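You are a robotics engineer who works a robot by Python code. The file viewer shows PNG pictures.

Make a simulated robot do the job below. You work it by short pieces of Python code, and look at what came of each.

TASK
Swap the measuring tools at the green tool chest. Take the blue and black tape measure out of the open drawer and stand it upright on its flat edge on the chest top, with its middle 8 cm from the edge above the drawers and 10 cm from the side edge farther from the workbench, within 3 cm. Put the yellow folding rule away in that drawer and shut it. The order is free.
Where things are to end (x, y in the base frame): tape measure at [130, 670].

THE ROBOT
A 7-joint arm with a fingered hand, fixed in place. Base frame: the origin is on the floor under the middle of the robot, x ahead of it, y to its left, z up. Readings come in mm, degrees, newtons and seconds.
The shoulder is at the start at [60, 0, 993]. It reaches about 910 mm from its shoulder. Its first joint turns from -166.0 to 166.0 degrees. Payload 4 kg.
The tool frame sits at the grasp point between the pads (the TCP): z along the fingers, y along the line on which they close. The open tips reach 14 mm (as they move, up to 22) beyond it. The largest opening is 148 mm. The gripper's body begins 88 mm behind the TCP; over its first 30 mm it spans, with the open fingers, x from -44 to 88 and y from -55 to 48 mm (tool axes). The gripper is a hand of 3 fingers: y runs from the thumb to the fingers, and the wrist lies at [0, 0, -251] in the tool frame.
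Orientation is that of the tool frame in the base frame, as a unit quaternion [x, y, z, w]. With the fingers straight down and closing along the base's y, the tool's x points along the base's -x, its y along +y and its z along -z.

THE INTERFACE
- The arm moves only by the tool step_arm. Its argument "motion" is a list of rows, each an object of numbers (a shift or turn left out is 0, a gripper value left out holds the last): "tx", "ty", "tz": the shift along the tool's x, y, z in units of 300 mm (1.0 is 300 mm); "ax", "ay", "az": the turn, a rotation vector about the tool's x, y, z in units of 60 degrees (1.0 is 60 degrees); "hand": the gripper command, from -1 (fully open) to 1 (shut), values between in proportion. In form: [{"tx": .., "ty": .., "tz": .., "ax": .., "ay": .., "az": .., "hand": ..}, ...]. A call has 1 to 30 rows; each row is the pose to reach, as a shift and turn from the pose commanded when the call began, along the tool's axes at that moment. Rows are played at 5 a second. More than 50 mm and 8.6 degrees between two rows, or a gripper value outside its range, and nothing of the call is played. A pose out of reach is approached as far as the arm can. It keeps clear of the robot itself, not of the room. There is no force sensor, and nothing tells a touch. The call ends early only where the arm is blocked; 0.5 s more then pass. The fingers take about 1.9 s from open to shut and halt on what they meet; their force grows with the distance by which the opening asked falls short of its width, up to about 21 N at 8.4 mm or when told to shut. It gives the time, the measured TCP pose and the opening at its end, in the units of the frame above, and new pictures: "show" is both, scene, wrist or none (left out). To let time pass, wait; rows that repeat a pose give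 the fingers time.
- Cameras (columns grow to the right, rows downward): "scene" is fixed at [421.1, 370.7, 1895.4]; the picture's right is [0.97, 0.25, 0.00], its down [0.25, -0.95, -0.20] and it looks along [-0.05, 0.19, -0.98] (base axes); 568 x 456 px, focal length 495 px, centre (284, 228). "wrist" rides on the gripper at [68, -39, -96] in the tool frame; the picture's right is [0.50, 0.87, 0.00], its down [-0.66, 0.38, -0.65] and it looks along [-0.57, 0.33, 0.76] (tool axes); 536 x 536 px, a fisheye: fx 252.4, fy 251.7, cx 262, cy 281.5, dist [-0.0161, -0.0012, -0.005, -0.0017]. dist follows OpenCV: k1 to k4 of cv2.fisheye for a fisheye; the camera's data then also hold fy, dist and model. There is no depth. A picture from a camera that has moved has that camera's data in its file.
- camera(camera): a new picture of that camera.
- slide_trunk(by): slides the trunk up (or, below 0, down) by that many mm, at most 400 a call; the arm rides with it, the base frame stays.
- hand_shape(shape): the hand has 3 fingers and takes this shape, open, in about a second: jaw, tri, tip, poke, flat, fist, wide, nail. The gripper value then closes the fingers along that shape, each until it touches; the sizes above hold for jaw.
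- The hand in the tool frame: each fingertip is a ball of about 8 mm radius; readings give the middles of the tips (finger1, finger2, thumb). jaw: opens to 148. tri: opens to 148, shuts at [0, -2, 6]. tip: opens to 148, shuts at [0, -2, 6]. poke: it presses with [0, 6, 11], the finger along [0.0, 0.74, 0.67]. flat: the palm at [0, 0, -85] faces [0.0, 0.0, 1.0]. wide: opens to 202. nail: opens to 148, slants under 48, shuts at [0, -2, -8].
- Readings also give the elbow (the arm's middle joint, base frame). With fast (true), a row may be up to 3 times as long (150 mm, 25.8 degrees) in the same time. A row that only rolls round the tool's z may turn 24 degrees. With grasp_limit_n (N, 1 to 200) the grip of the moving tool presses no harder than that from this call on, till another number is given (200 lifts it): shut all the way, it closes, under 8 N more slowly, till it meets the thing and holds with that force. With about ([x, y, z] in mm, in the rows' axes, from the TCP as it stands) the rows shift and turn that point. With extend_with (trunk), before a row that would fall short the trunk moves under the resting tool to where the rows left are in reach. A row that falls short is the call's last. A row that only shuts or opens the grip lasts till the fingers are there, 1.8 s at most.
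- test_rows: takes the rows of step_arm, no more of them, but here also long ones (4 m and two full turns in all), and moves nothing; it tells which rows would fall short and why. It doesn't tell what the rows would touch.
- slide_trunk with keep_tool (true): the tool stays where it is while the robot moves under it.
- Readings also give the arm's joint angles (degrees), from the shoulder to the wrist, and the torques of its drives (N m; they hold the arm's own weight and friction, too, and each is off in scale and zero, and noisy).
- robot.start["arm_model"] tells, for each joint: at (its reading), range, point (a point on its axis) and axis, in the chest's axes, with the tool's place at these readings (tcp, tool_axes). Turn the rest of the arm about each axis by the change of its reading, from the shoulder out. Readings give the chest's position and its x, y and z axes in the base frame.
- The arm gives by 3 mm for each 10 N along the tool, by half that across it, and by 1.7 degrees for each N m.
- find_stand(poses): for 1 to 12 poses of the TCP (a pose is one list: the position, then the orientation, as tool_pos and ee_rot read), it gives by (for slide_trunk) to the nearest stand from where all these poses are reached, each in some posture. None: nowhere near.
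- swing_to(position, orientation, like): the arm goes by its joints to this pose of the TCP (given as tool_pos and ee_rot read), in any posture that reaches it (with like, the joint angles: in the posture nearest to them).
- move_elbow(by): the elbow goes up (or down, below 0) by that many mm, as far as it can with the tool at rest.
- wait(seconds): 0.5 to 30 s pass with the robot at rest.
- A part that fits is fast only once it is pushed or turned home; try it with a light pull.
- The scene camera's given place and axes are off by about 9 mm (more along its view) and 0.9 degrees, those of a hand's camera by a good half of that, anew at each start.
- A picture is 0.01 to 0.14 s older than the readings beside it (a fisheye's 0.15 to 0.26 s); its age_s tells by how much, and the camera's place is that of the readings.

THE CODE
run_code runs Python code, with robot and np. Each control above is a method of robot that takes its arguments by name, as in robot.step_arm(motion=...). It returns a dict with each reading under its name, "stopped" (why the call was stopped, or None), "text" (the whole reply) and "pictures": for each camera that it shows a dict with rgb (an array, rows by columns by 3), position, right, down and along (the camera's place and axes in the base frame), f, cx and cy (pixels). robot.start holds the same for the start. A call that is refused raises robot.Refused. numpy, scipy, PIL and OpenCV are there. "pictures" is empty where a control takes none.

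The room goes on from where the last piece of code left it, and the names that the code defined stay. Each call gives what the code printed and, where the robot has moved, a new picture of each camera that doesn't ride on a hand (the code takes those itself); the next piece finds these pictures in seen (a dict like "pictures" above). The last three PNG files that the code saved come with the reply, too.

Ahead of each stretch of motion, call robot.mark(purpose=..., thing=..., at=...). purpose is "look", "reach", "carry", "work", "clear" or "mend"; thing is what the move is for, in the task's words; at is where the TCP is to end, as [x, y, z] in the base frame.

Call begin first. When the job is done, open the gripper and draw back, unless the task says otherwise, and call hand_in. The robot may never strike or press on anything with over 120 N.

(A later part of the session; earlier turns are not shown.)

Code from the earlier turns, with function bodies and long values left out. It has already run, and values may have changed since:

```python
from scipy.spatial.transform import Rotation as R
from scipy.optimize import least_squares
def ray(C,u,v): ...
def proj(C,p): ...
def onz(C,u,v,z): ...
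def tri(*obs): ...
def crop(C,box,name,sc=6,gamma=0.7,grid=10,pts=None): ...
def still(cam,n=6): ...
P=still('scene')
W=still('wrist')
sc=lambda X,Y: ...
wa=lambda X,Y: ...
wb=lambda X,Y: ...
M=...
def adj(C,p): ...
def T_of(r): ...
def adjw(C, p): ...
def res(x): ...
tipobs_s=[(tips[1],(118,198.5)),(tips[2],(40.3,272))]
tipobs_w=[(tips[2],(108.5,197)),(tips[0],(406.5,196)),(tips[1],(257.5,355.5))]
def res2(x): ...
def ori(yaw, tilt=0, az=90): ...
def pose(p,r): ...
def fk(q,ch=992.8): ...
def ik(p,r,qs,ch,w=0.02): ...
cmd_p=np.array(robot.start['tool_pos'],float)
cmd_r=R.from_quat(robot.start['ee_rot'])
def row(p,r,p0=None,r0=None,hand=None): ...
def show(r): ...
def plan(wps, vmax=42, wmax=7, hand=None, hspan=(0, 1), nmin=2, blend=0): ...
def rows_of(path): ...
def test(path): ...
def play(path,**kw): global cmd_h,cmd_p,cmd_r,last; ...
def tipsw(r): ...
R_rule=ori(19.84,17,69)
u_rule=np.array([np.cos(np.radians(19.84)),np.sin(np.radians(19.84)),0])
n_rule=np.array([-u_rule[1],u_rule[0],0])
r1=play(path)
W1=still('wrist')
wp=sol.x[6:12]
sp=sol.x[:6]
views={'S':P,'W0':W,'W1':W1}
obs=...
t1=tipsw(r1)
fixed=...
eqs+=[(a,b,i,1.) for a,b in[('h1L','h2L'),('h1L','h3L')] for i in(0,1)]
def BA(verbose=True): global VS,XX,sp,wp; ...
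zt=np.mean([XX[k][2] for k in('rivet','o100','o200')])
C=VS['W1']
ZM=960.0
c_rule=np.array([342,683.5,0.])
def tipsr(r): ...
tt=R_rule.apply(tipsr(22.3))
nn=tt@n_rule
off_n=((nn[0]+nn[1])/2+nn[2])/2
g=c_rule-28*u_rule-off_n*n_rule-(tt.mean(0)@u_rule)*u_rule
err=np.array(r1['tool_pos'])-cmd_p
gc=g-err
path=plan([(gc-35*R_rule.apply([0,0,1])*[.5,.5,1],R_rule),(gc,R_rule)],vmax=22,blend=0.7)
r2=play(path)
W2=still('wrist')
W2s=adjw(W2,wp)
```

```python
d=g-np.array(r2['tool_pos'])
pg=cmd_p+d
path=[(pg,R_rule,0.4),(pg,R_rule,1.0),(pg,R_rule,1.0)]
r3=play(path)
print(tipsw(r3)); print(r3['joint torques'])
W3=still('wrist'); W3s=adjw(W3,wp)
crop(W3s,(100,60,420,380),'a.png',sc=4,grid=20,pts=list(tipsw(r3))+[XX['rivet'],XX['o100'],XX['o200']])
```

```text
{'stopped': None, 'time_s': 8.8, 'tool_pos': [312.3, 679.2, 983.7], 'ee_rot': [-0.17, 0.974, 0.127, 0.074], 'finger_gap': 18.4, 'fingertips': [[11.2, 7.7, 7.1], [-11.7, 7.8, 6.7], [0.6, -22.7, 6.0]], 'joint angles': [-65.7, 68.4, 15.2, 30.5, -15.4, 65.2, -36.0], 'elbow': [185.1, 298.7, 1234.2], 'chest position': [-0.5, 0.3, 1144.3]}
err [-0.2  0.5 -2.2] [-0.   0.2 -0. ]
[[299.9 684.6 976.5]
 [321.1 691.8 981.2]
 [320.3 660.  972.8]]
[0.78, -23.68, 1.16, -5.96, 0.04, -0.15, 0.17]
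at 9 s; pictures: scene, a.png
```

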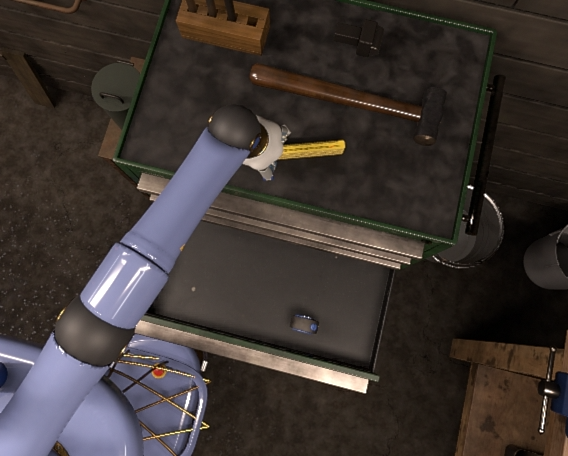

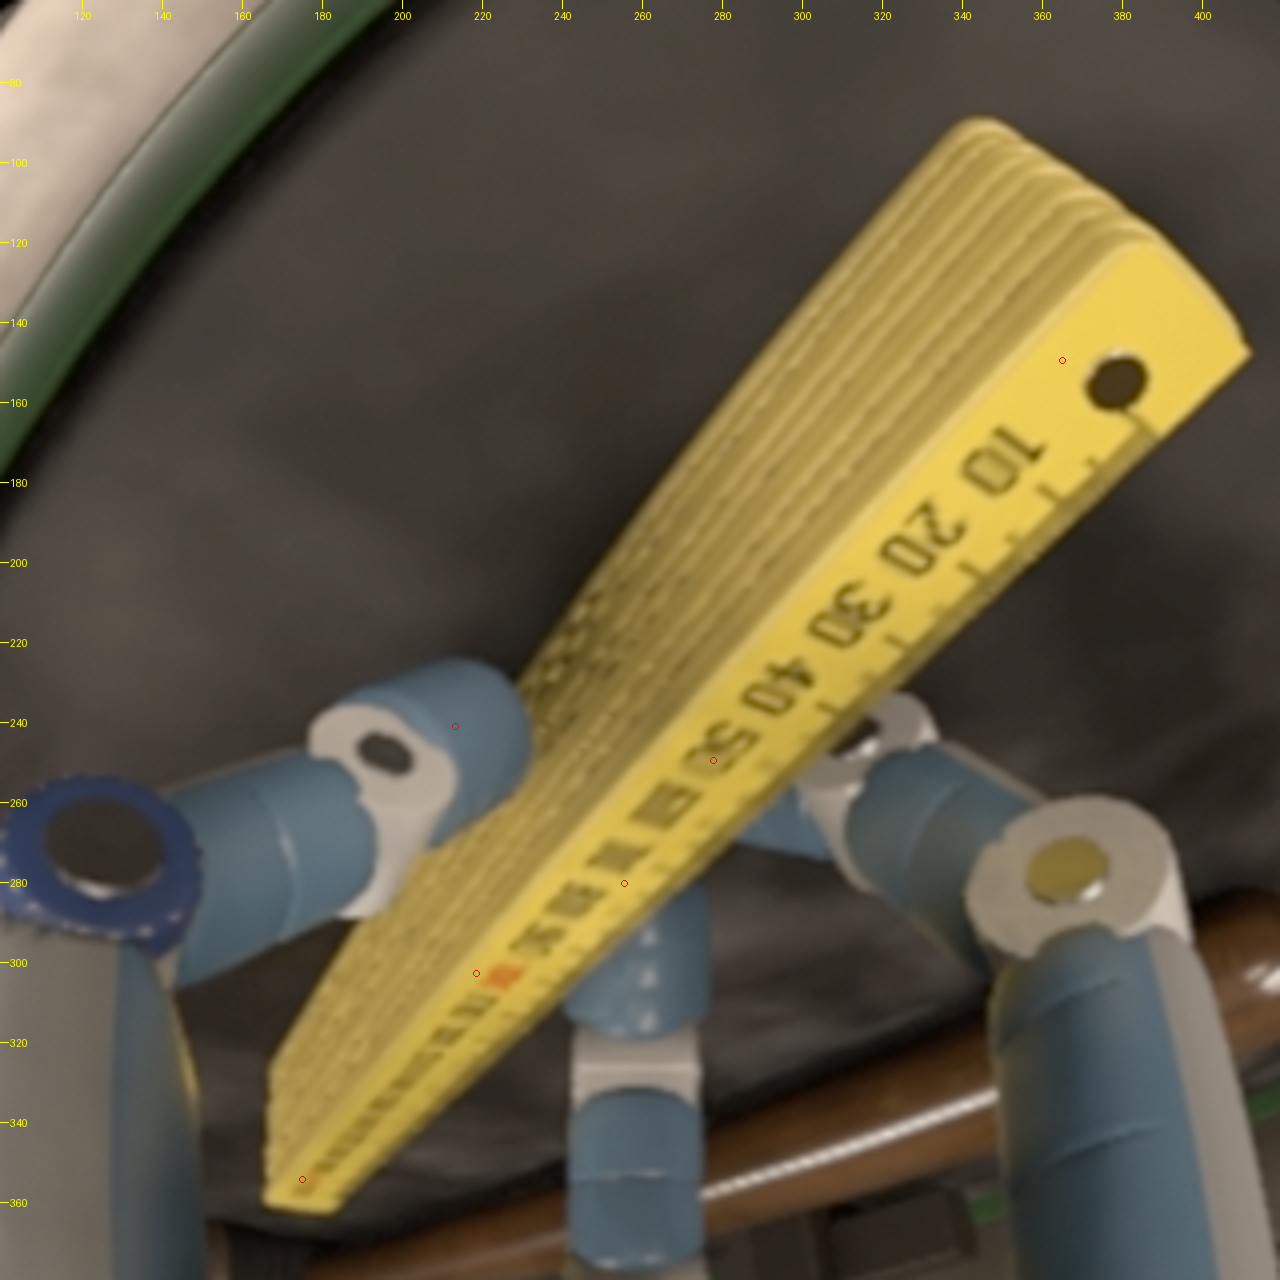

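```python
Rz=lambda a:R.from_euler('z',a,degrees=True)
R_put=Rz(-19.84)*R_rule
hov=np.array([205,430,655.])
path=plan([(cmd_p+[-3,-8,52],R_rule),([245,470,1030],Rz(-15)*R_rule),([207,430,860],R_put),(hov,R_put)],vmax=40,blend=1.2)
for p,r,h in path: print(p,end=' ')
t=robot.test_rows(motion=rows_of(path)); print(t['text'])
q=np.array(r3['joint angles'])
for p,r,h in path[::3]+path[-1:]:
    q,e=ik(p,r,q,1144.3); print(q,round(e,2),fk(q,1144.3)[2][3])
```

```text
[311.8 676.8 998.4] [ 309.2  669.2 1018.7] [ 301.3  645.1 1032.7] [ 290.7  612.2 1035.6] [ 279.   575.9 1034.1] [ 267.4  539.7 1032.7] [ 255.9  504.6 1029.9] [ 245.5  478.1 1016.2] [236.4 461.4 990.3] [228.2 452.3 954.8] [220.1 443.8 918.6] [212.8 436.2 882.1] [208.3 431.6 845.1] [206.5 430.  807.3] [206.1 430.  769.2] [205.7 430.  731.2] [205.4 430.  693.1] [205.1 430.  667.7] [205. 430. 655.] every row is in reach
fingertips at the last pose, as now bent (base frame): [[195.0, 439.0, 647.0], [217.0, 439.0, 652.0], [206.0, 409.0, 643.0]]
[-65.7  67.2  15.1  30.8 -15.5  66.  -36. ] 0.0 [ 184.5  299.  1242.5]
[-62.6  46.1  13.6  65.  -14.5  53.4 -27.7] 0.01 [ 175.3  241.1 1352.2]
[-63.   27.4  10.   98.5 -14.2  38.8 -16.3] 0.01 [ 139.2  168.9 1426.9]
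[-70.8  27.2   2.3 115.  -18.2  23.   -4.1] 0.01 [ 119.9  176.1 1427.3]
[-83.6  40.9 -10.  119.9 -15.8   4.6   2.3] 0.01 [  94.   245.2 1375.3]
[-86.3  60.  -12.2 113.2 -12.3  -7.4   3.9] 0.0 [  87.5  308.1 1281.7]
[-86.9  72.9 -12.4 104.8 -10.2 -11.5   4.9] 0.0 [  85.8  331.1 1209.3]
[-86.9  72.9 -12.4 104.8 -10.2 -11.5   4.9] 0.0 [  85.8  331.1 1209.3]
at 9 s; pictures: scene
```

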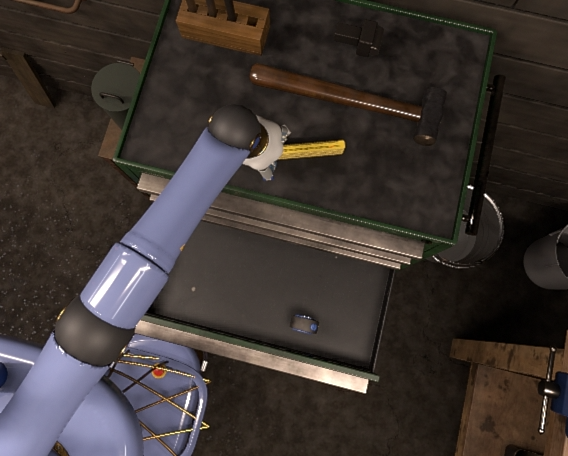

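```python
robot.mark(purpose='carry',thing='yellow folding rule',at=[205,430,592])
r4=play(path); print(r4['joint torques'])
W4=still('wrist');P4=still('scene'); W4s=adjw(W4,wp); P4s=adj(P4,sp)
crop(W4s,(0,0,536,536),'a.png',sc=3,grid=20,pts=[XX[k] for k in('spot1','spot2','spot3','button','frontL','frontR','h3L','h2L','h4L','h4R')])
crop(P4s,(100,180,420,420),'b.png',sc=4,grid=20)
```

```text
{'stopped': None, 'time_s': 13.1, 'tool_pos': [203.8, 430.6, 651.8], 'ee_rot': [-0.001, 0.989, 0.113, 0.094], 'finger_gap': 15.4, 'fingertips': [[5.2, 4.3, 4.8], [-4.5, 4.9, 5.3], [0.3, -22.3, 5.6]], 'joint angles': [-88.8, 73.4, -14.3, 104.9, -18.3, -12.2, 14.7], 'elbow': [74.7, 334.2, 1206.9], 'chest position': [-0.4, 0.2, 1144.3]}
err [-1.2  0.6 -3.2] [0.1 0.3 0.2]
[0.36, -19.2, -2.22, -1.34, 0.22, -0.18, 0.21]
at 13 s; pictures: scene, a.png, b.png
```

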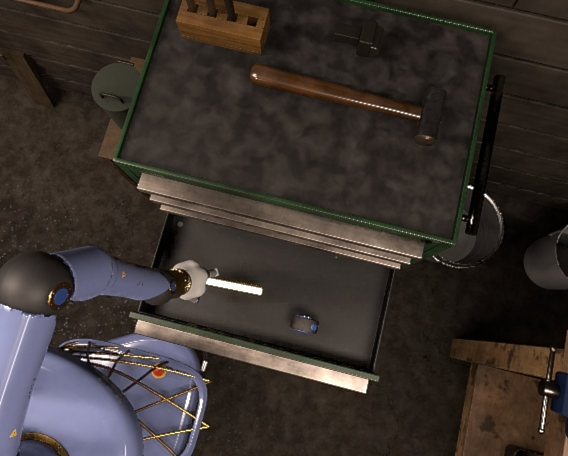

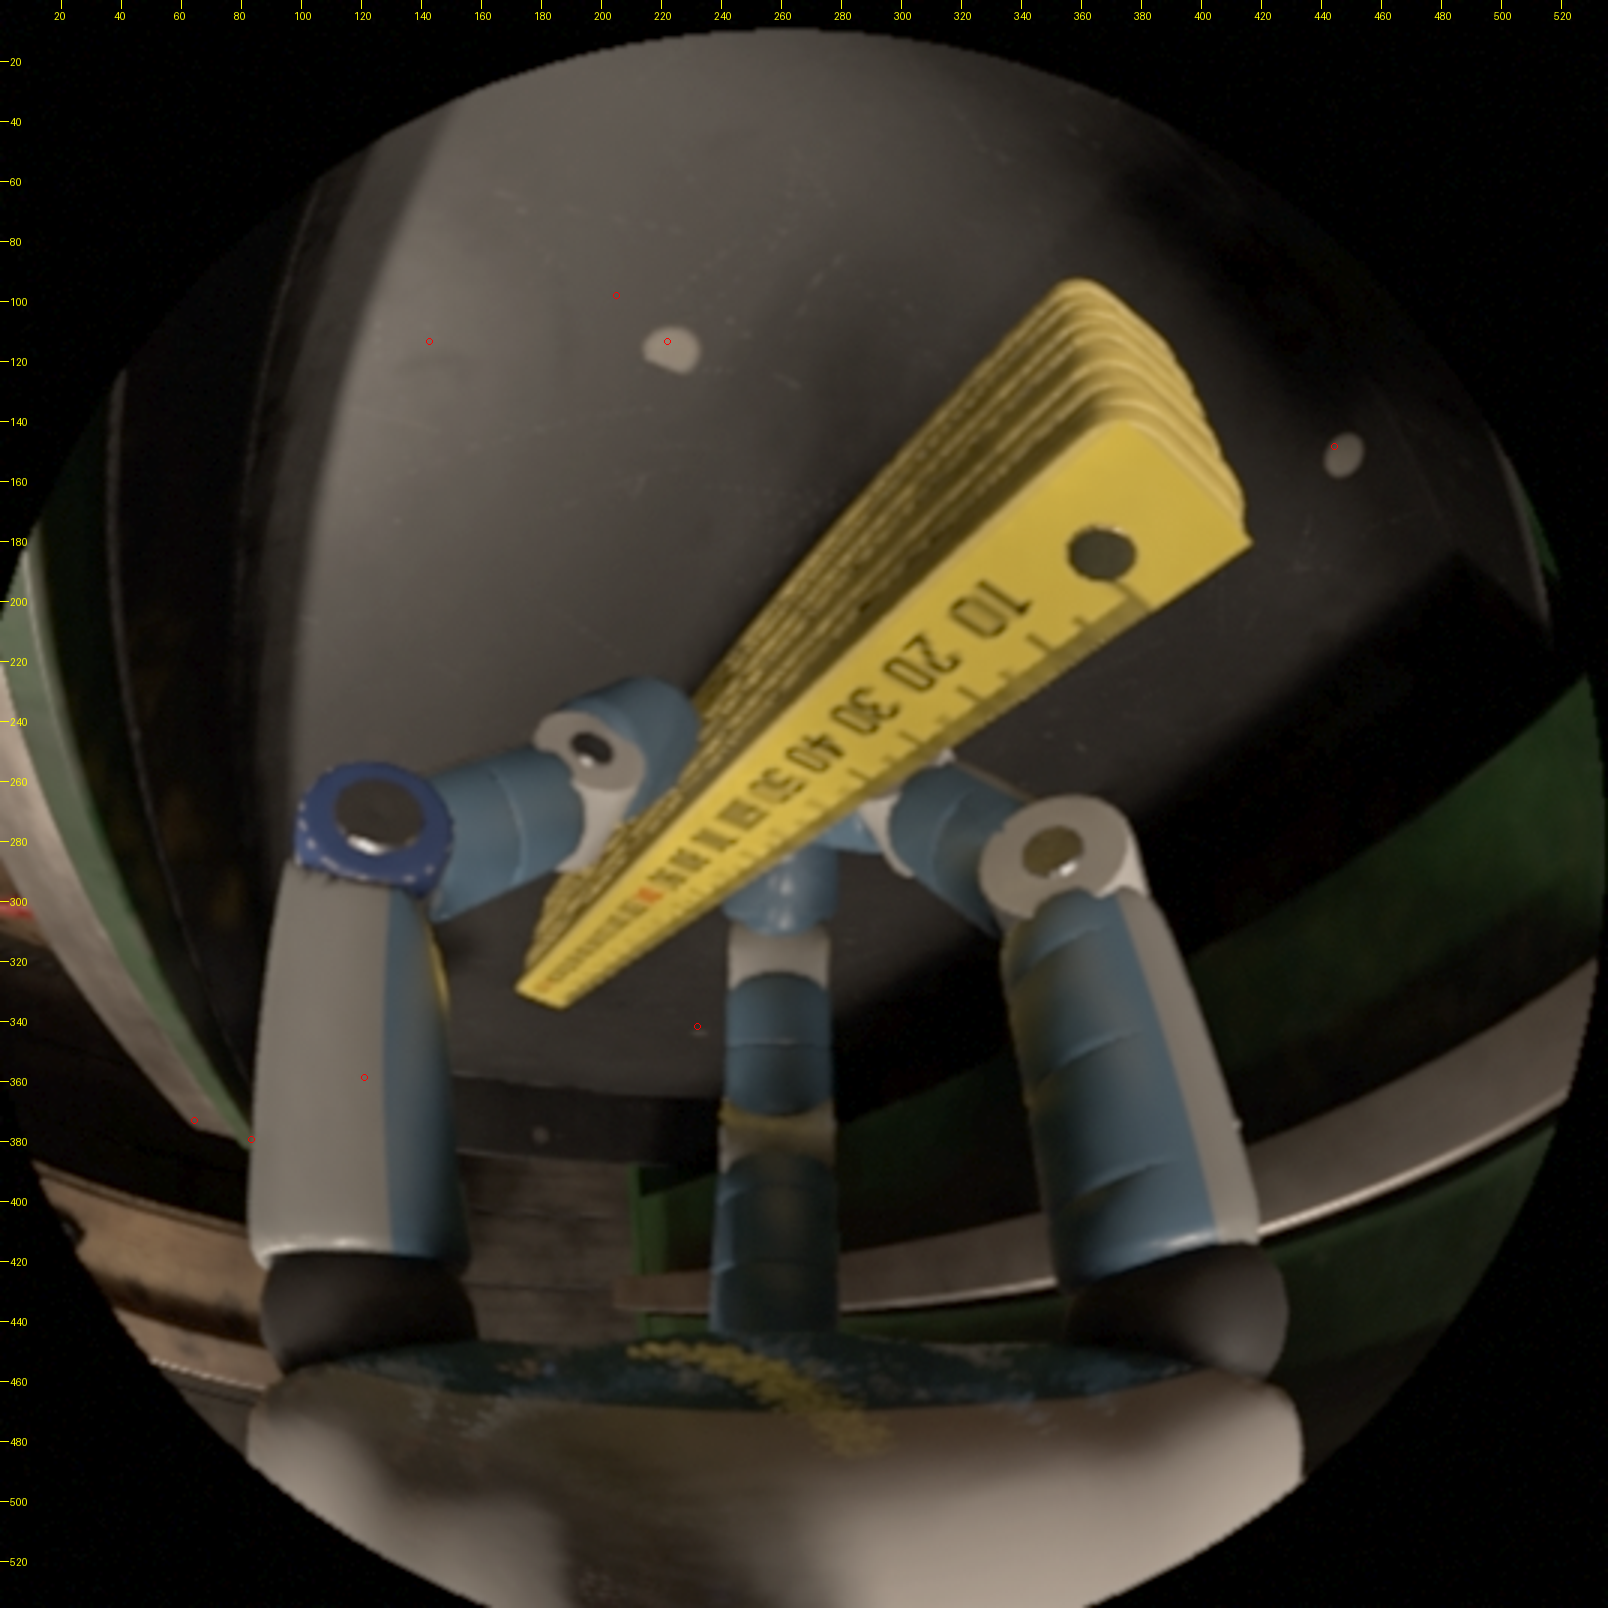

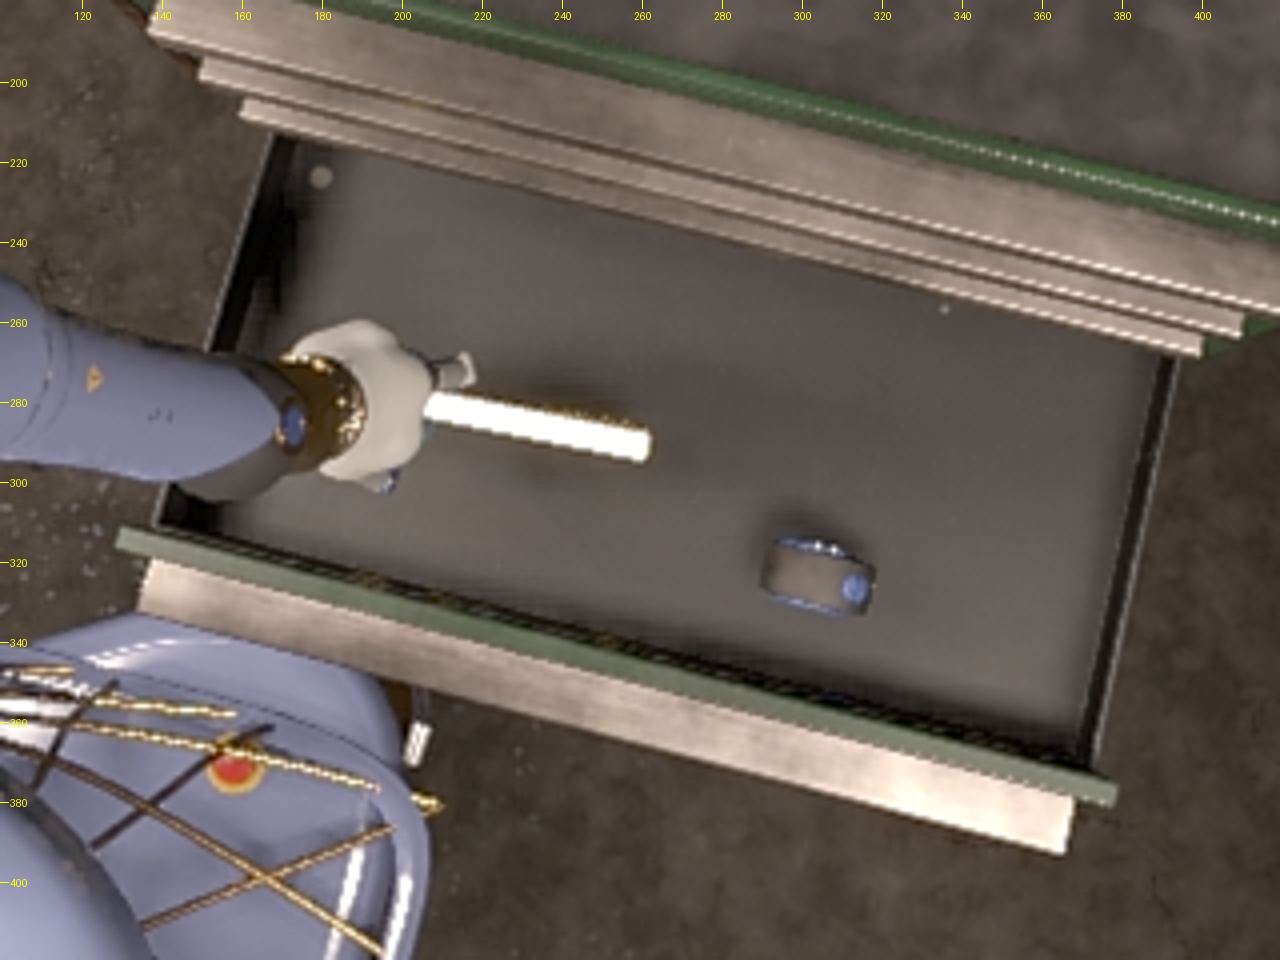

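```python
views['W2']=W2; views['W4']=W4
obs+=[('W2','rivet',(373,147.5),.6),('W2','o100',(225,299.5),.6),('W2','o200',(178.3,352.5),.7),('W2','ruleR',(175.5,360.3),.8),
('W4','spot2',(223.5,115.8),.6),('W4','spot1',(447.5,151.2),.6),('W4','spot3',(232.5,343.2),.7),('W4','h4R',(65.2,375.5),1.),('W4','wall',(179.8,377.5),.7),('W1','wall',(88.3,163.2),.7),('W0','wall',(197.5,283.7),.8)]
BA()
zt=np.mean([XX[k][2] for k in('rivet','o100','o200')]); C=VS['W2']
f2=[(373,147.5),(407.2,140),(377.5,110),(225,299.5),(166.5,358.5),(184.5,361)]
mod=[onz(C,*p,zt) for p in f2]+[XX['o200']]
for z in (956,958,960,962): print(z,onz(C,338.2,82.2,z)@n_rule,onz(C,243.5,200,z)@n_rule)
print('top n',[round(m@n_rule,1) for m in mod],'u',[round(m@u_rule,1) for m in mod],zt)
```

```text
[-2.67, -1.99, -4.93, -0.48, -0.32, -0.56, 2.54, 1.45, 1.52, -0.2, 0.58, 0.06] [-0.29, 0.19, 0.06, 0.13, 0.02, 0.03, -0.09, 0.1, 0.05, -0.04, -0.04, 0.02, 0.45, 0.19, 0.02, -0.0, 0.01, -0.02, -0.09, -0.17, -0.08, -0.01, 0.0, -0.01] 22.57127696997515
button [495.  377.1 630.8] sd [2.3 1.8 4.6] [('S', [-0.1, 0.1]), ('W0', [0.4, -0.2]), ('W1', [-0.3, 0.5])]
frontL [ 46.4 297.  644.8] sd [1.9 1.7 5. ] [('S', [0.0, -0.2]), ('W0', [-0.3, -0.1])]
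frontR [677.2 296.8 644.8] sd [3.  2.1 4.9] [('S', [0.1, -0.3]), ('W0', [-0.6, -0.4])]
h1L [ 69.1 555.1 925.6] sd [1.  1.2 2.2] [('S', [0.2, -0.0]), ('W0', [-0.1, -0.2])]
h1R [652.7 555.6 925.4] sd [2.3 1.6 2.1] [('S', [-0.1, 0.3]), ('W0', [0.3, 0.4]), ('W1', [0.2, 0.2])]
h2L [ 69.1 555.2 832.1] sd [1.1 1.4 3.8] [('S', [-0.0, 0.3]), ('W0', [0.2, 0.1])]
h3L [ 69.2 554.9 739.1] sd [1.2 1.4 4.7] [('S', [0.1, -0.1]), ('W0', [0.2, -0.1])]
h4L [ 70.1 257.3 645.8] sd [1.8 1.7 2.9] [('S', [0.3, 0.1]), ('W0', [0.1, -0.4])]
h4Lin [ 71.2 289.4 645.7] sd [1.8 1.7 3. ] [('S', [-0.2, -0.2]), ('W0', [-0.3, 0.2])]
h4R [653.8 256.8 645.8] sd [2.6 1.9 2.7] [('S', [-0.0, -0.2]), ('W0', [-0.2, 0.3]), ('W4', [-0.5, -0.2])]
o100 [336.  677.9 994.5] sd [1.1 1.2 1.3] [('W1', [0.2, -0.0]), ('S', [0.2, 0.1]), ('W2', [-0.2, 0.0])]
o200 [428.9 711.2 994.4] sd [1.6 1.4 1.3] [('W1', [0.1, 0.1]), ('S', [0.0, 0.4]), ('W2', [0.1, -0.1])]
red [ 76.2 126.3 279. ] sd [ 3.   3.5 13.3] [('S', [-0.2, 0.2]), ('W0', [0.4, 0.4])]
rivet [242.2 646.6 994.4] sd [0.7 0.9 1.3] [('S', [0.5, -0.1]), ('W0', [0.2, 0.5]), ('W1', [0.1, -0.4]), ('W2', [-0.0, 0.1])]
ruleR [451.4 723.  994.3] sd [1.7 1.5 1.3] [('S', [-0.1, 0.0]), ('W0', [0.2, -0.0]), ('W1', [-0.3, 0.4]), ('W2', [0.1, -0.2])]
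spot1 [ 84.2 555.8 570.2] sd [1.3 1.8 1.9] [('S', [0.1, -0.0]), ('W0', [0.2, 0.0]), ('W4', [-0.0, -0.1])]
spot2 [167.7 396.3 570.3] sd [1.2 1.  2.1] [('S', [0.1, 0.0]), ('W0', [0.1, 0.0]), ('W4', [-0.0, -0.0])]
spot3 [514.9 570.8 570. ] sd [2.3 1.9 2. ] [('S', [-0.2, 0.2]), ('W0', [0.2, 0.3]), ('W4', [0.1, 0.2])]
topBR [ 697. 1047.  968.] sd [2.9 3.3 2.1] [('S', [-0.1, -0.2]), ('W0', [-0.2, -0.0]), ('W1', [-0.6, -0.0])]
topFL [ 22.7 590.4 968.1] sd [1.1 1.4 2. ] [('S', [-0.0, -0.1]), ('W0', [-0.1, -0.0])]
topFR [699.1 590.  968.1] sd [2.5 1.7 2. ] [('S', [0.1, -0.2]), ('W0', [-0.2, -0.1]), ('W1', [-0.2, -0.2])]
wall [661.6 508.4 609.6] sd [3.4 2.1 2.8] [('W4', [0.1, -0.1]), ('W1', [-0.3, -0.1]), ('W0', [0.3, 0.1])]
S [-1.6  1.1]
S [-0.5 -1.3]
W0 [-0.4 -0.1]
W0 [0.6 0.6]
W0 [-0.5 -2.8]
W1 [1.1 2.5]
W1 [-3.   1.6]
W1 [ 0.9 -4.7]
956 520.1619607789437 518.5920882703558
958 519.2881555264347 517.7487785748705
960 518.4143502739258 516.9054688793849
962 517.5405450214171 516.0621591838994
top n [np.float64(526.0), np.float64(533.6), np.float64(517.9), np.float64(523.7), np.float64(517.7), np.float64(535.5), np.float64(523.4)] u [np.float64(447.2), np.float64(437.0), np.float64(437.1), np.float64(546.2), np.float64(668.2), np.float64(669.4), np.float64(644.8)] 994.4098416585235
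at 13 s; pictures: none, as the robot has not moved
```

```python
zb=960.8
mod.append(onz(C,338.2,82.2,zb))
mod.append(onz(C,168.5,322,zb))
mod=np.array(mod); Br=np.array([u_rule,n_rule,[0,0,1]]).T
org=Br@np.array([552.5,526.0,(zt+zb)/2]); ml=(mod-org)@Br; print(ml)
def rulepose(C,f,idx,x0):
    def fr(x):
        Rm=R.from_rotvec(np.radians(x[3:])); return np.concatenate([proj(C,x[:3]+Rm.apply(ml[i]))-uv for i,uv in zip(idx,f)])
    s=least_squares(fr,x0); print('res',s.fun); return s.x[:3],R.from_rotvec(np.radians(s.x[3:]))
pc,Rr=rulepose(VS['W4'],[(366.5,183.8),(417.2,180.5),(374.5,137),(216.2,297.8),(170.8,329.5),(186.5,335.8),(179.8,328.2),(358,90)],range(8),np.r_[232,430,645,0,0,0.])
print(pc,Rr.as_euler('ZYX',degrees=True))
cor=np.array([[a*116.5,b*8.25,c*16.8] for a in(-1,1) for b in(-1,1) for c in(-1,1)])
print(pc+Rr.apply(cor)); print((tipsw(r4)-pc)@Rr.as_matrix())
crop(VS['W4'],(120,60,440,380),'a.png',sc=4,grid=20,pts=pc+Rr.apply(cor))
crop(adj(P4,sp),(160,240,330,350),'b.png',sc=7,grid=20,pts=pc+Rr.apply(cor))
pc3,Rr3=rulepose(adjw(W3,wp),[(378.5,154.7),(412.5,148),(385,117.5),(225,303.3),(164.7,360),(183,363),(176.8,355),(343,87)],range(8),np.r_[342,683,977,0,0,20.])
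print(pc3,Rr3.as_euler('ZYX',degrees=True),org); print((tipsw(r3)-pc3)@Rr3.as_matrix())
```

```text
[[-105.3   -0.    16.8]
 [-115.5    7.6   16.8]
 [-115.4   -8.1   16.8]
 [  -6.3   -2.3   16.8]
 [ 115.7   -8.3   16.8]
 [ 116.9    9.5   16.8]
 [  92.3   -2.6   16.8]
 [-116.2   -7.9  -16.8]
 [ 107.6   -9.6  -16.8]]
res [ 0.7 -0.   0.4 -0.3 -0.7  0.2 -0.6 -0.1 -0.5  0.2  0.4  0.   0.4 -0.4
 -0.2  0.4]
[230.5 426.1 640.4] [ 3.1 12.4 12.1]
[[113.2 415.2 647.8]
 [120.7 408.6 679.9]
 [113.1 431.4 651.1]
 [120.5 424.8 683.2]
 [340.4 427.4 597.6]
 [347.9 420.8 629.7]
 [340.3 443.6 600.9]
 [347.7 437.  633. ]]
[[-31.2  11.3  -2.3]
 [-22.1  12.    1.1]
 [-25.8 -15.2  -1.5]]
res [ 0.1  0.2 -0.  -0.2 -0.4  0.1  0.3  0.1 -0.   0.4 -0.3 -0.1 -0.  -0.4
  0.3 -0.3]
[339.3 684.7 977.6] [18.8  0.  -0.2] [341.2 682.3 977.6]
[[-37.3  12.7  -1. ]
 [-14.9  12.6   3.7]
 [-25.9 -17.2  -4.8]]
at 13 s; pictures: a.png, b.png
```

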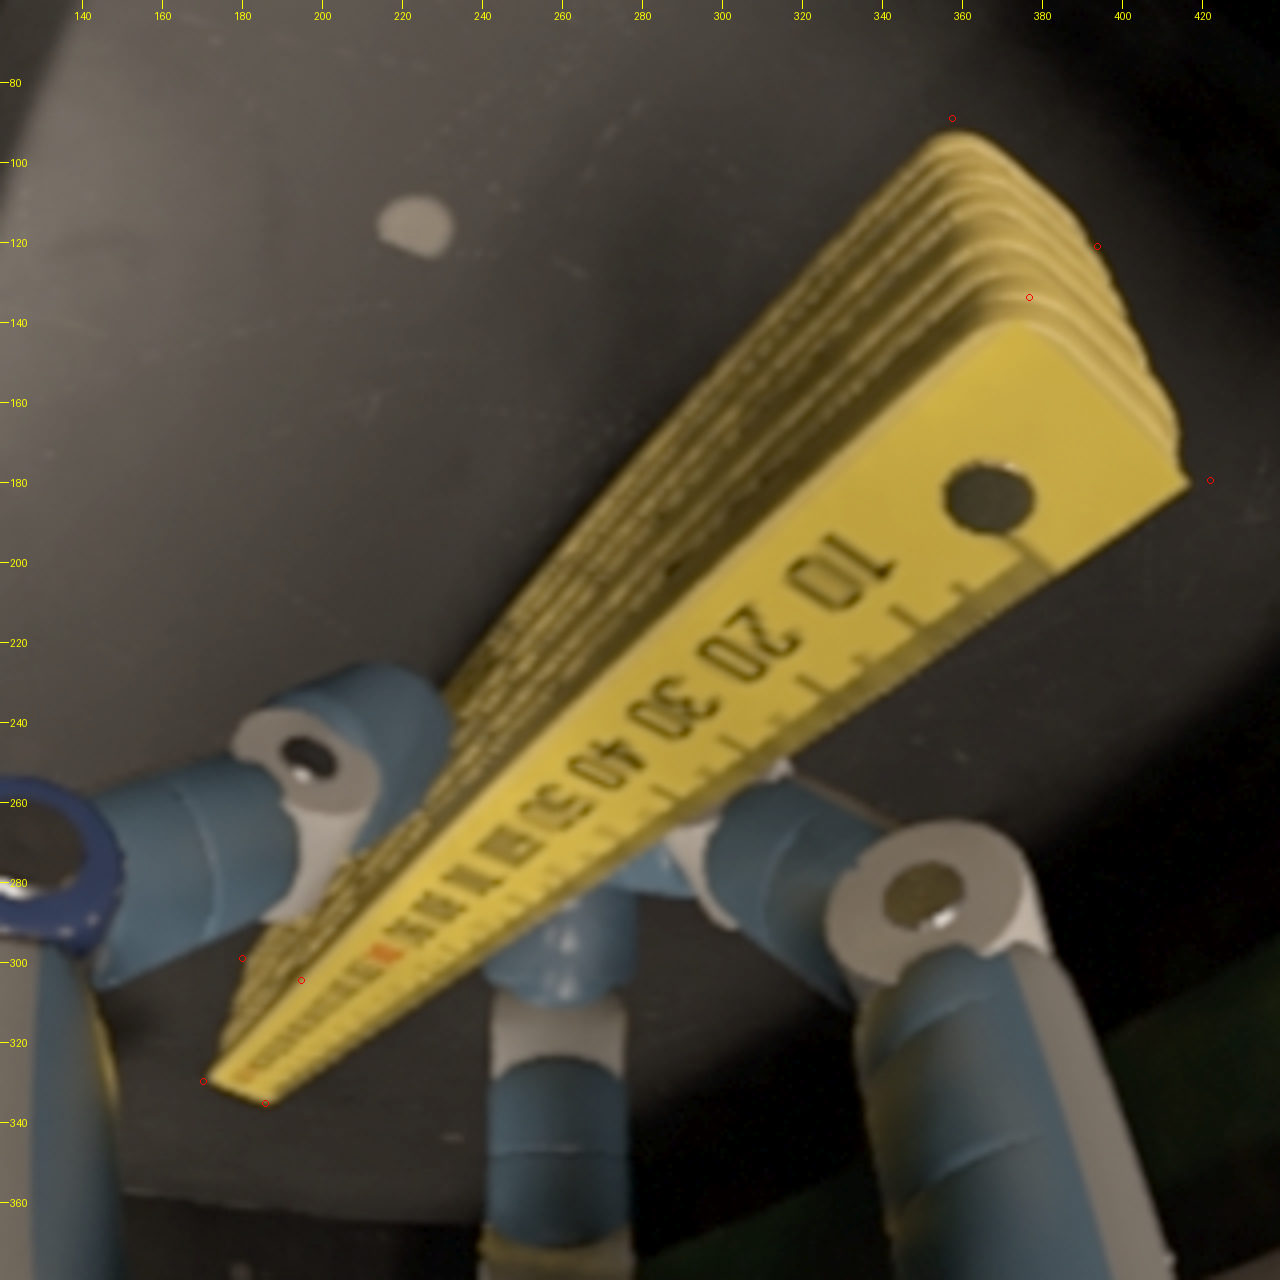

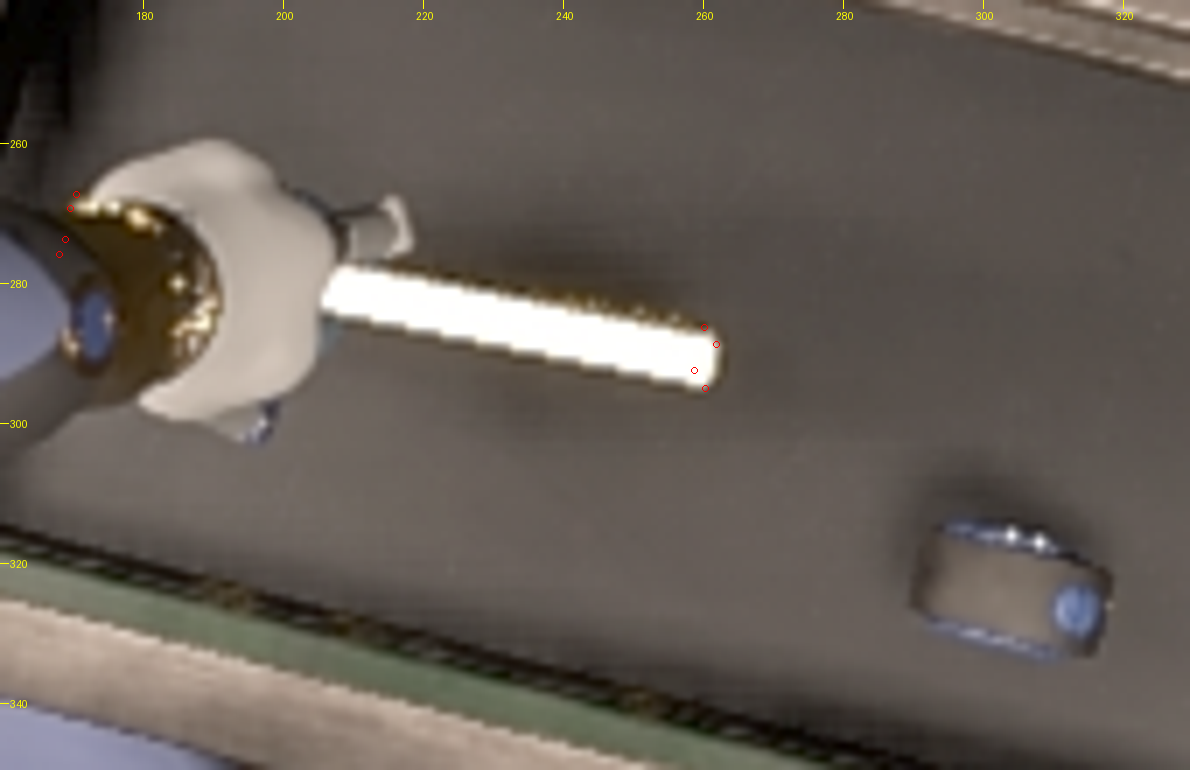

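```python
ZF=570.2
t4=np.array(r4['tool_pos']); Q4=R.from_quat(r4['ee_rot'])
dR=Rz(2)*Rr.inv()
Q5=dR*Q4; pc5=np.array([238,430,ZF+16.8-0.3]); t5=pc5+dR.apply(t4-pc)
ep=t4-cmd_p; eR=Q4*cmd_r.inv()
c5=t5-ep; R5=eR.inv()*Q5
print(t5,Q5.apply([0,0,1])*100, t5+Q5.apply([68,-39,-96]))
path=plan([(c5+[-1,0,18],R5),(c5,R5)],vmax=14,wmax=5,blend=0.6)
test(path)
r5=play(path); print(r5['joint torques'])
W5=still('wrist');W5s=adjw(W5,wp)
crop(W5s,(120,60,440,380),'a.png',sc=4,grid=20,pts=pc5+Rz(2).apply(cor))
```

```text
[209.5 435.9 590.8] [ 39.8   3.6 -91.7] [111.2 390.5 651. ]
7 every row is in reach
fingertips at the last pose, as now bent (base frame): [[207.0, 439.0, 587.0], [216.0, 440.0, 591.0], [213.0, 414.0, 588.0]]
{'stopped': None, 'time_s': 14.8, 'tool_pos': [207.4, 435.7, 593.2], 'ee_rot': [-0.026, 0.979, 0.012, 0.204], 'finger_gap': 15.3, 'fingertips': [[5.2, 4.3, 4.8], [-4.5, 4.9, 5.3], [0.3, -22.3, 5.6]], 'joint angles': [-101.3, 88.6, -21.6, 84.9, -11.7, 9.1, 18.8], 'elbow': [3.6, 332.1, 1114.5], 'chest position': [-0.6, 0.1, 1144.4]}
err [-3.3  0.4 -0.8] [-0.1  0.3  0.2]
[-0.11, -19.29, -2.33, -0.81, 0.14, 0.07, 0.19]
at 15 s; pictures: scene, a.png
```

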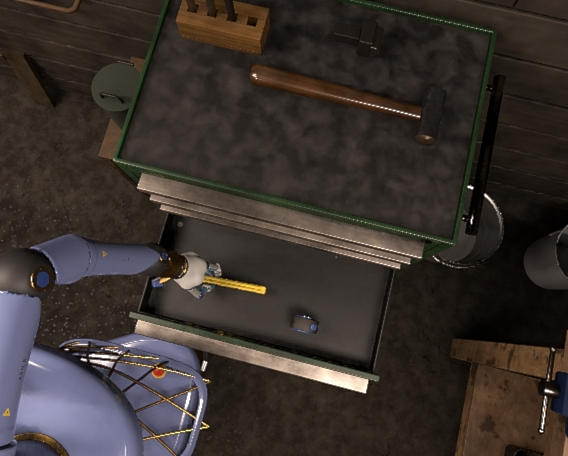

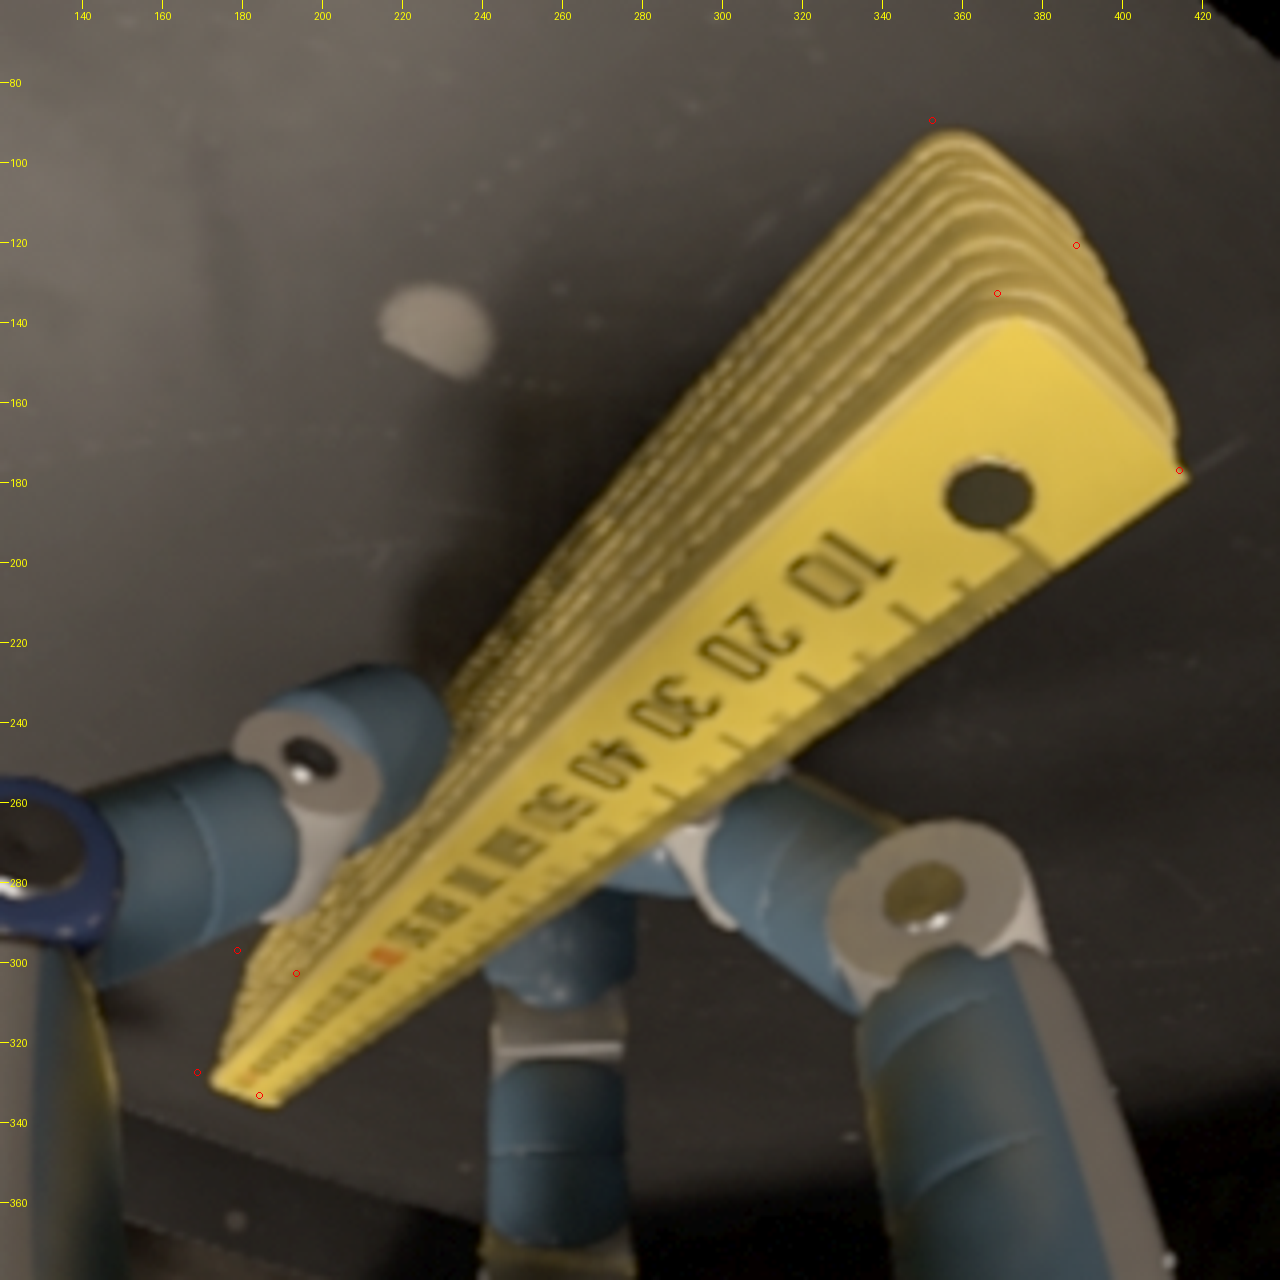

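```python
def blob(C,u,v,rad):
    g=C['rgb'].astype(float).mean(2); x0,y0=int(u-rad),int(v-rad); p=g[y0:y0+2*rad+1,x0:x0+2*rad+1]
    bg=np.median(np.r_[p[0],p[-1],p[:,0],p[:,-1]]); m=p>(bg+p.max())/2
    ys,xs=np.nonzero(m); return (xs.mean()+x0,ys.mean()+y0)
print(blob(W5,229,142,19),blob(W4,223,116,14))
views['W5']=W5
obs+=[('W5','spot2',blob(W5,229,142,19),.6),('W5','wall',(178.5,364.5),.7)]
crop(W5,(0,0,536,536),'a.png',sc=3,grid=20)
BA(False); print(XX['spot1'],XX['spot2'],XX['spot3'],XX['rivet'])
pc,Rr=rulepose(VS['W5'],[(366.3,183.3),(417,179.5),(374.5,136.5),(216.5,298.5),(171.3,330),(187.3,336.3),(180.5,329),(357.7,89.7)],range(8),np.r_[232,430,590,0,0,0.])
print(pc,Rr.as_euler('ZYX',degrees=True)); print((pc+Rr.apply(cor))[::2])
```

```text
(np.float64(227.87958115183247), np.float64(141.11780104712042)) (np.float64(223.65079365079364), np.float64(116.02645502645503))
[-2.56, -1.89, -4.97, -0.49, -0.31, -0.55, 2.52, 1.47, 1.55, -0.17, 0.59, 0.05] [-0.29, 0.19, 0.08, 0.14, 0.01, 0.03, -0.08, 0.11, 0.06, -0.04, -0.04, 0.02, 0.43, 0.18, 0.01, -0.0, 0.01, -0.02, -0.25, -0.3, -0.08, -0.01, -0.02, -0.01, 0.18, 0.13, -0.0, -0.0, 0.02, -0.01] 22.96768080750628
[ 84.  555.9 570. ] [167.6 396.1 569.9] [514.9 570.8 569.7] [242.2 646.6 994.3]
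res [ 1.  -0.   0.6 -0.  -0.9  0.1 -0.4 -0.4 -0.4  0.4  0.3  0.2  0.3 -0.6
 -0.4  0.4]
[236.5 431.5 588.6] [ 2.5 -0.1 -0.2]
[[120.5 418.1 571.6]
 [119.8 434.6 571.6]
 [353.3 428.3 572. ]
 [352.5 444.8 571.9]]
at 15 s; pictures: a.png
```

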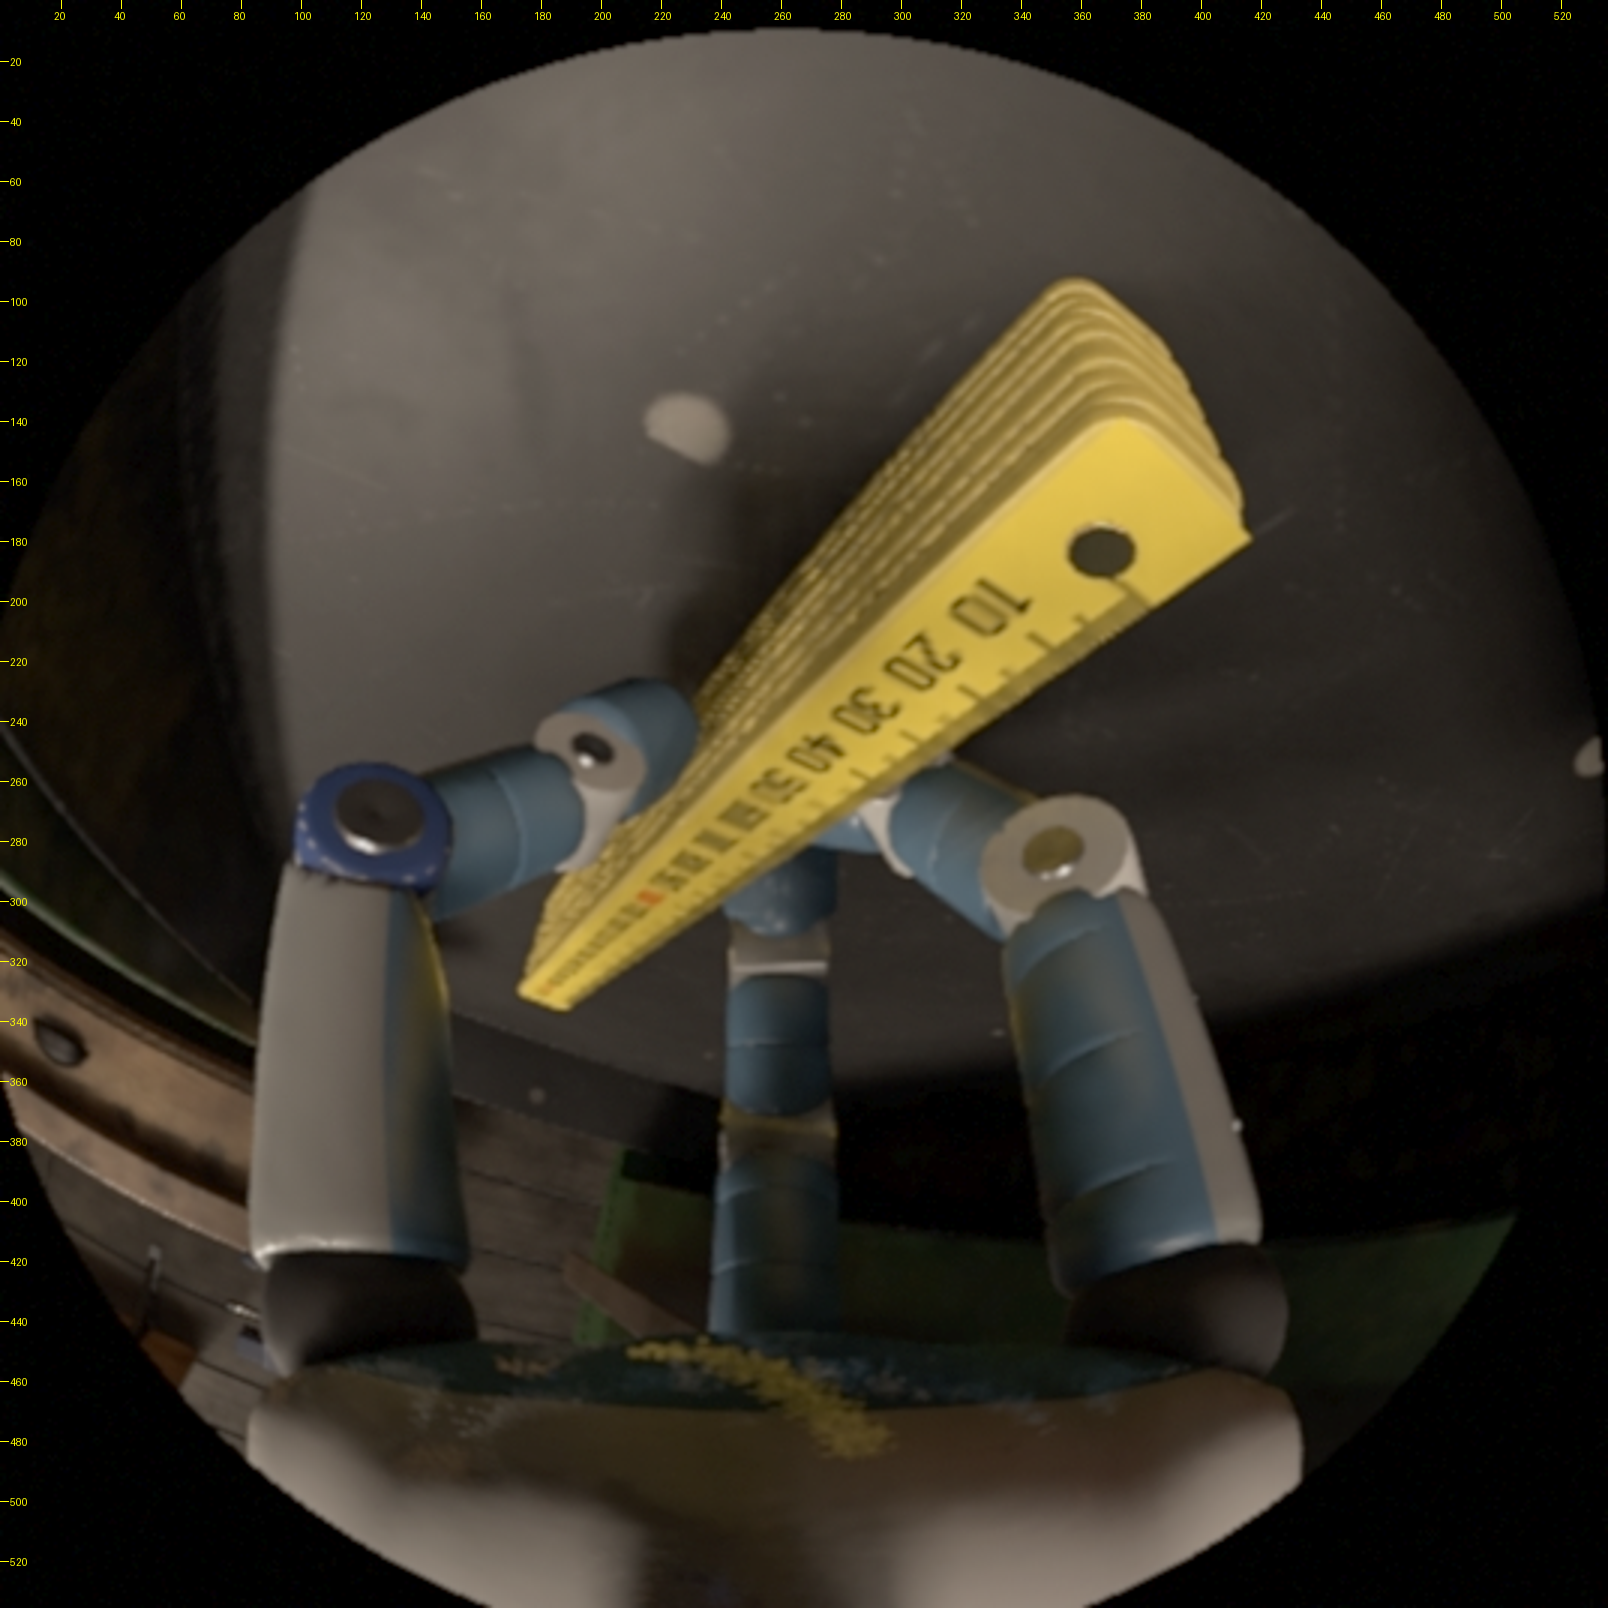

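```python
p0=cmd_p+[0,0,-1.5]
path=[(p0,cmd_r,1.0),(p0,cmd_r,0.75),(p0,cmd_r,0.62),(p0+[0,-1,1],cmd_r,0.52),(p0+[0,-2,4],cmd_r,0.48)]
robot.mark(purpose='clear',thing='yellow folding rule',at=[195,432,650])
up=p0+[-12,-3,58]
path+=[(p0+[-1,-2,12],cmd_r,0.45),(p0+[-5,-3,32],cmd_r,0.4),(up,cmd_r,0.35)]
r6=play(path)
P6=still('scene');W6=still('wrist')
crop(adjw(W6,wp),(0,0,536,536),'a.png',sc=2,grid=20,pts=pc+Rr.apply(cor))
R_tape=ori(-90,12,0)
print([onz(VS['S'],*p,620) for p in [(292,314.5),(289.3,326.3),(318.8,321),(316,333.6),(302,314.3),(300,332.3)]])
hovT=np.array([440,377,700.])
path=plan([([260,420,715],ori(-25,19,3)),(hovT,R_tape)],hand=0.0,blend=1.5,wmax=7.5)
test(path)
```

```text
{'stopped': None, 'time_s': 18.1, 'tool_pos': [195.8, 432.8, 650.7], 'ee_rot': [-0.027, 0.979, 0.013, 0.203], 'finger_gap': 48.0, 'fingertips': [[28.0, 16.7, 5.9], [-27.4, 16.0, 5.9], [0.1, -32.2, 5.8]], 'joint angles': [-103.7, 79.0, -22.1, 95.0, -12.2, 8.6, 18.0], 'elbow': [-5.9, 332.4, 1172.7], 'chest position': [-0.4, 0.4, 1144.3]}
err [-2.9  0.5  0.2] [0.  0.4 0.4]
[array([437.4, 393.4, 620. ]), array([437.9, 363.4, 620. ]), array([506.8, 394.3, 620. ]), array([507.2, 362.3, 620. ]), array([461.8, 400.1, 620. ]), array([467.5, 355.6, 620. ])]
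15 every row is in reach
fingertips at the last pose, as now bent (base frame): [[456.0, 405.0, 696.0], [456.0, 350.0, 696.0], [409.0, 377.0, 686.0]]
at 18 s; pictures: scene, a.png
```

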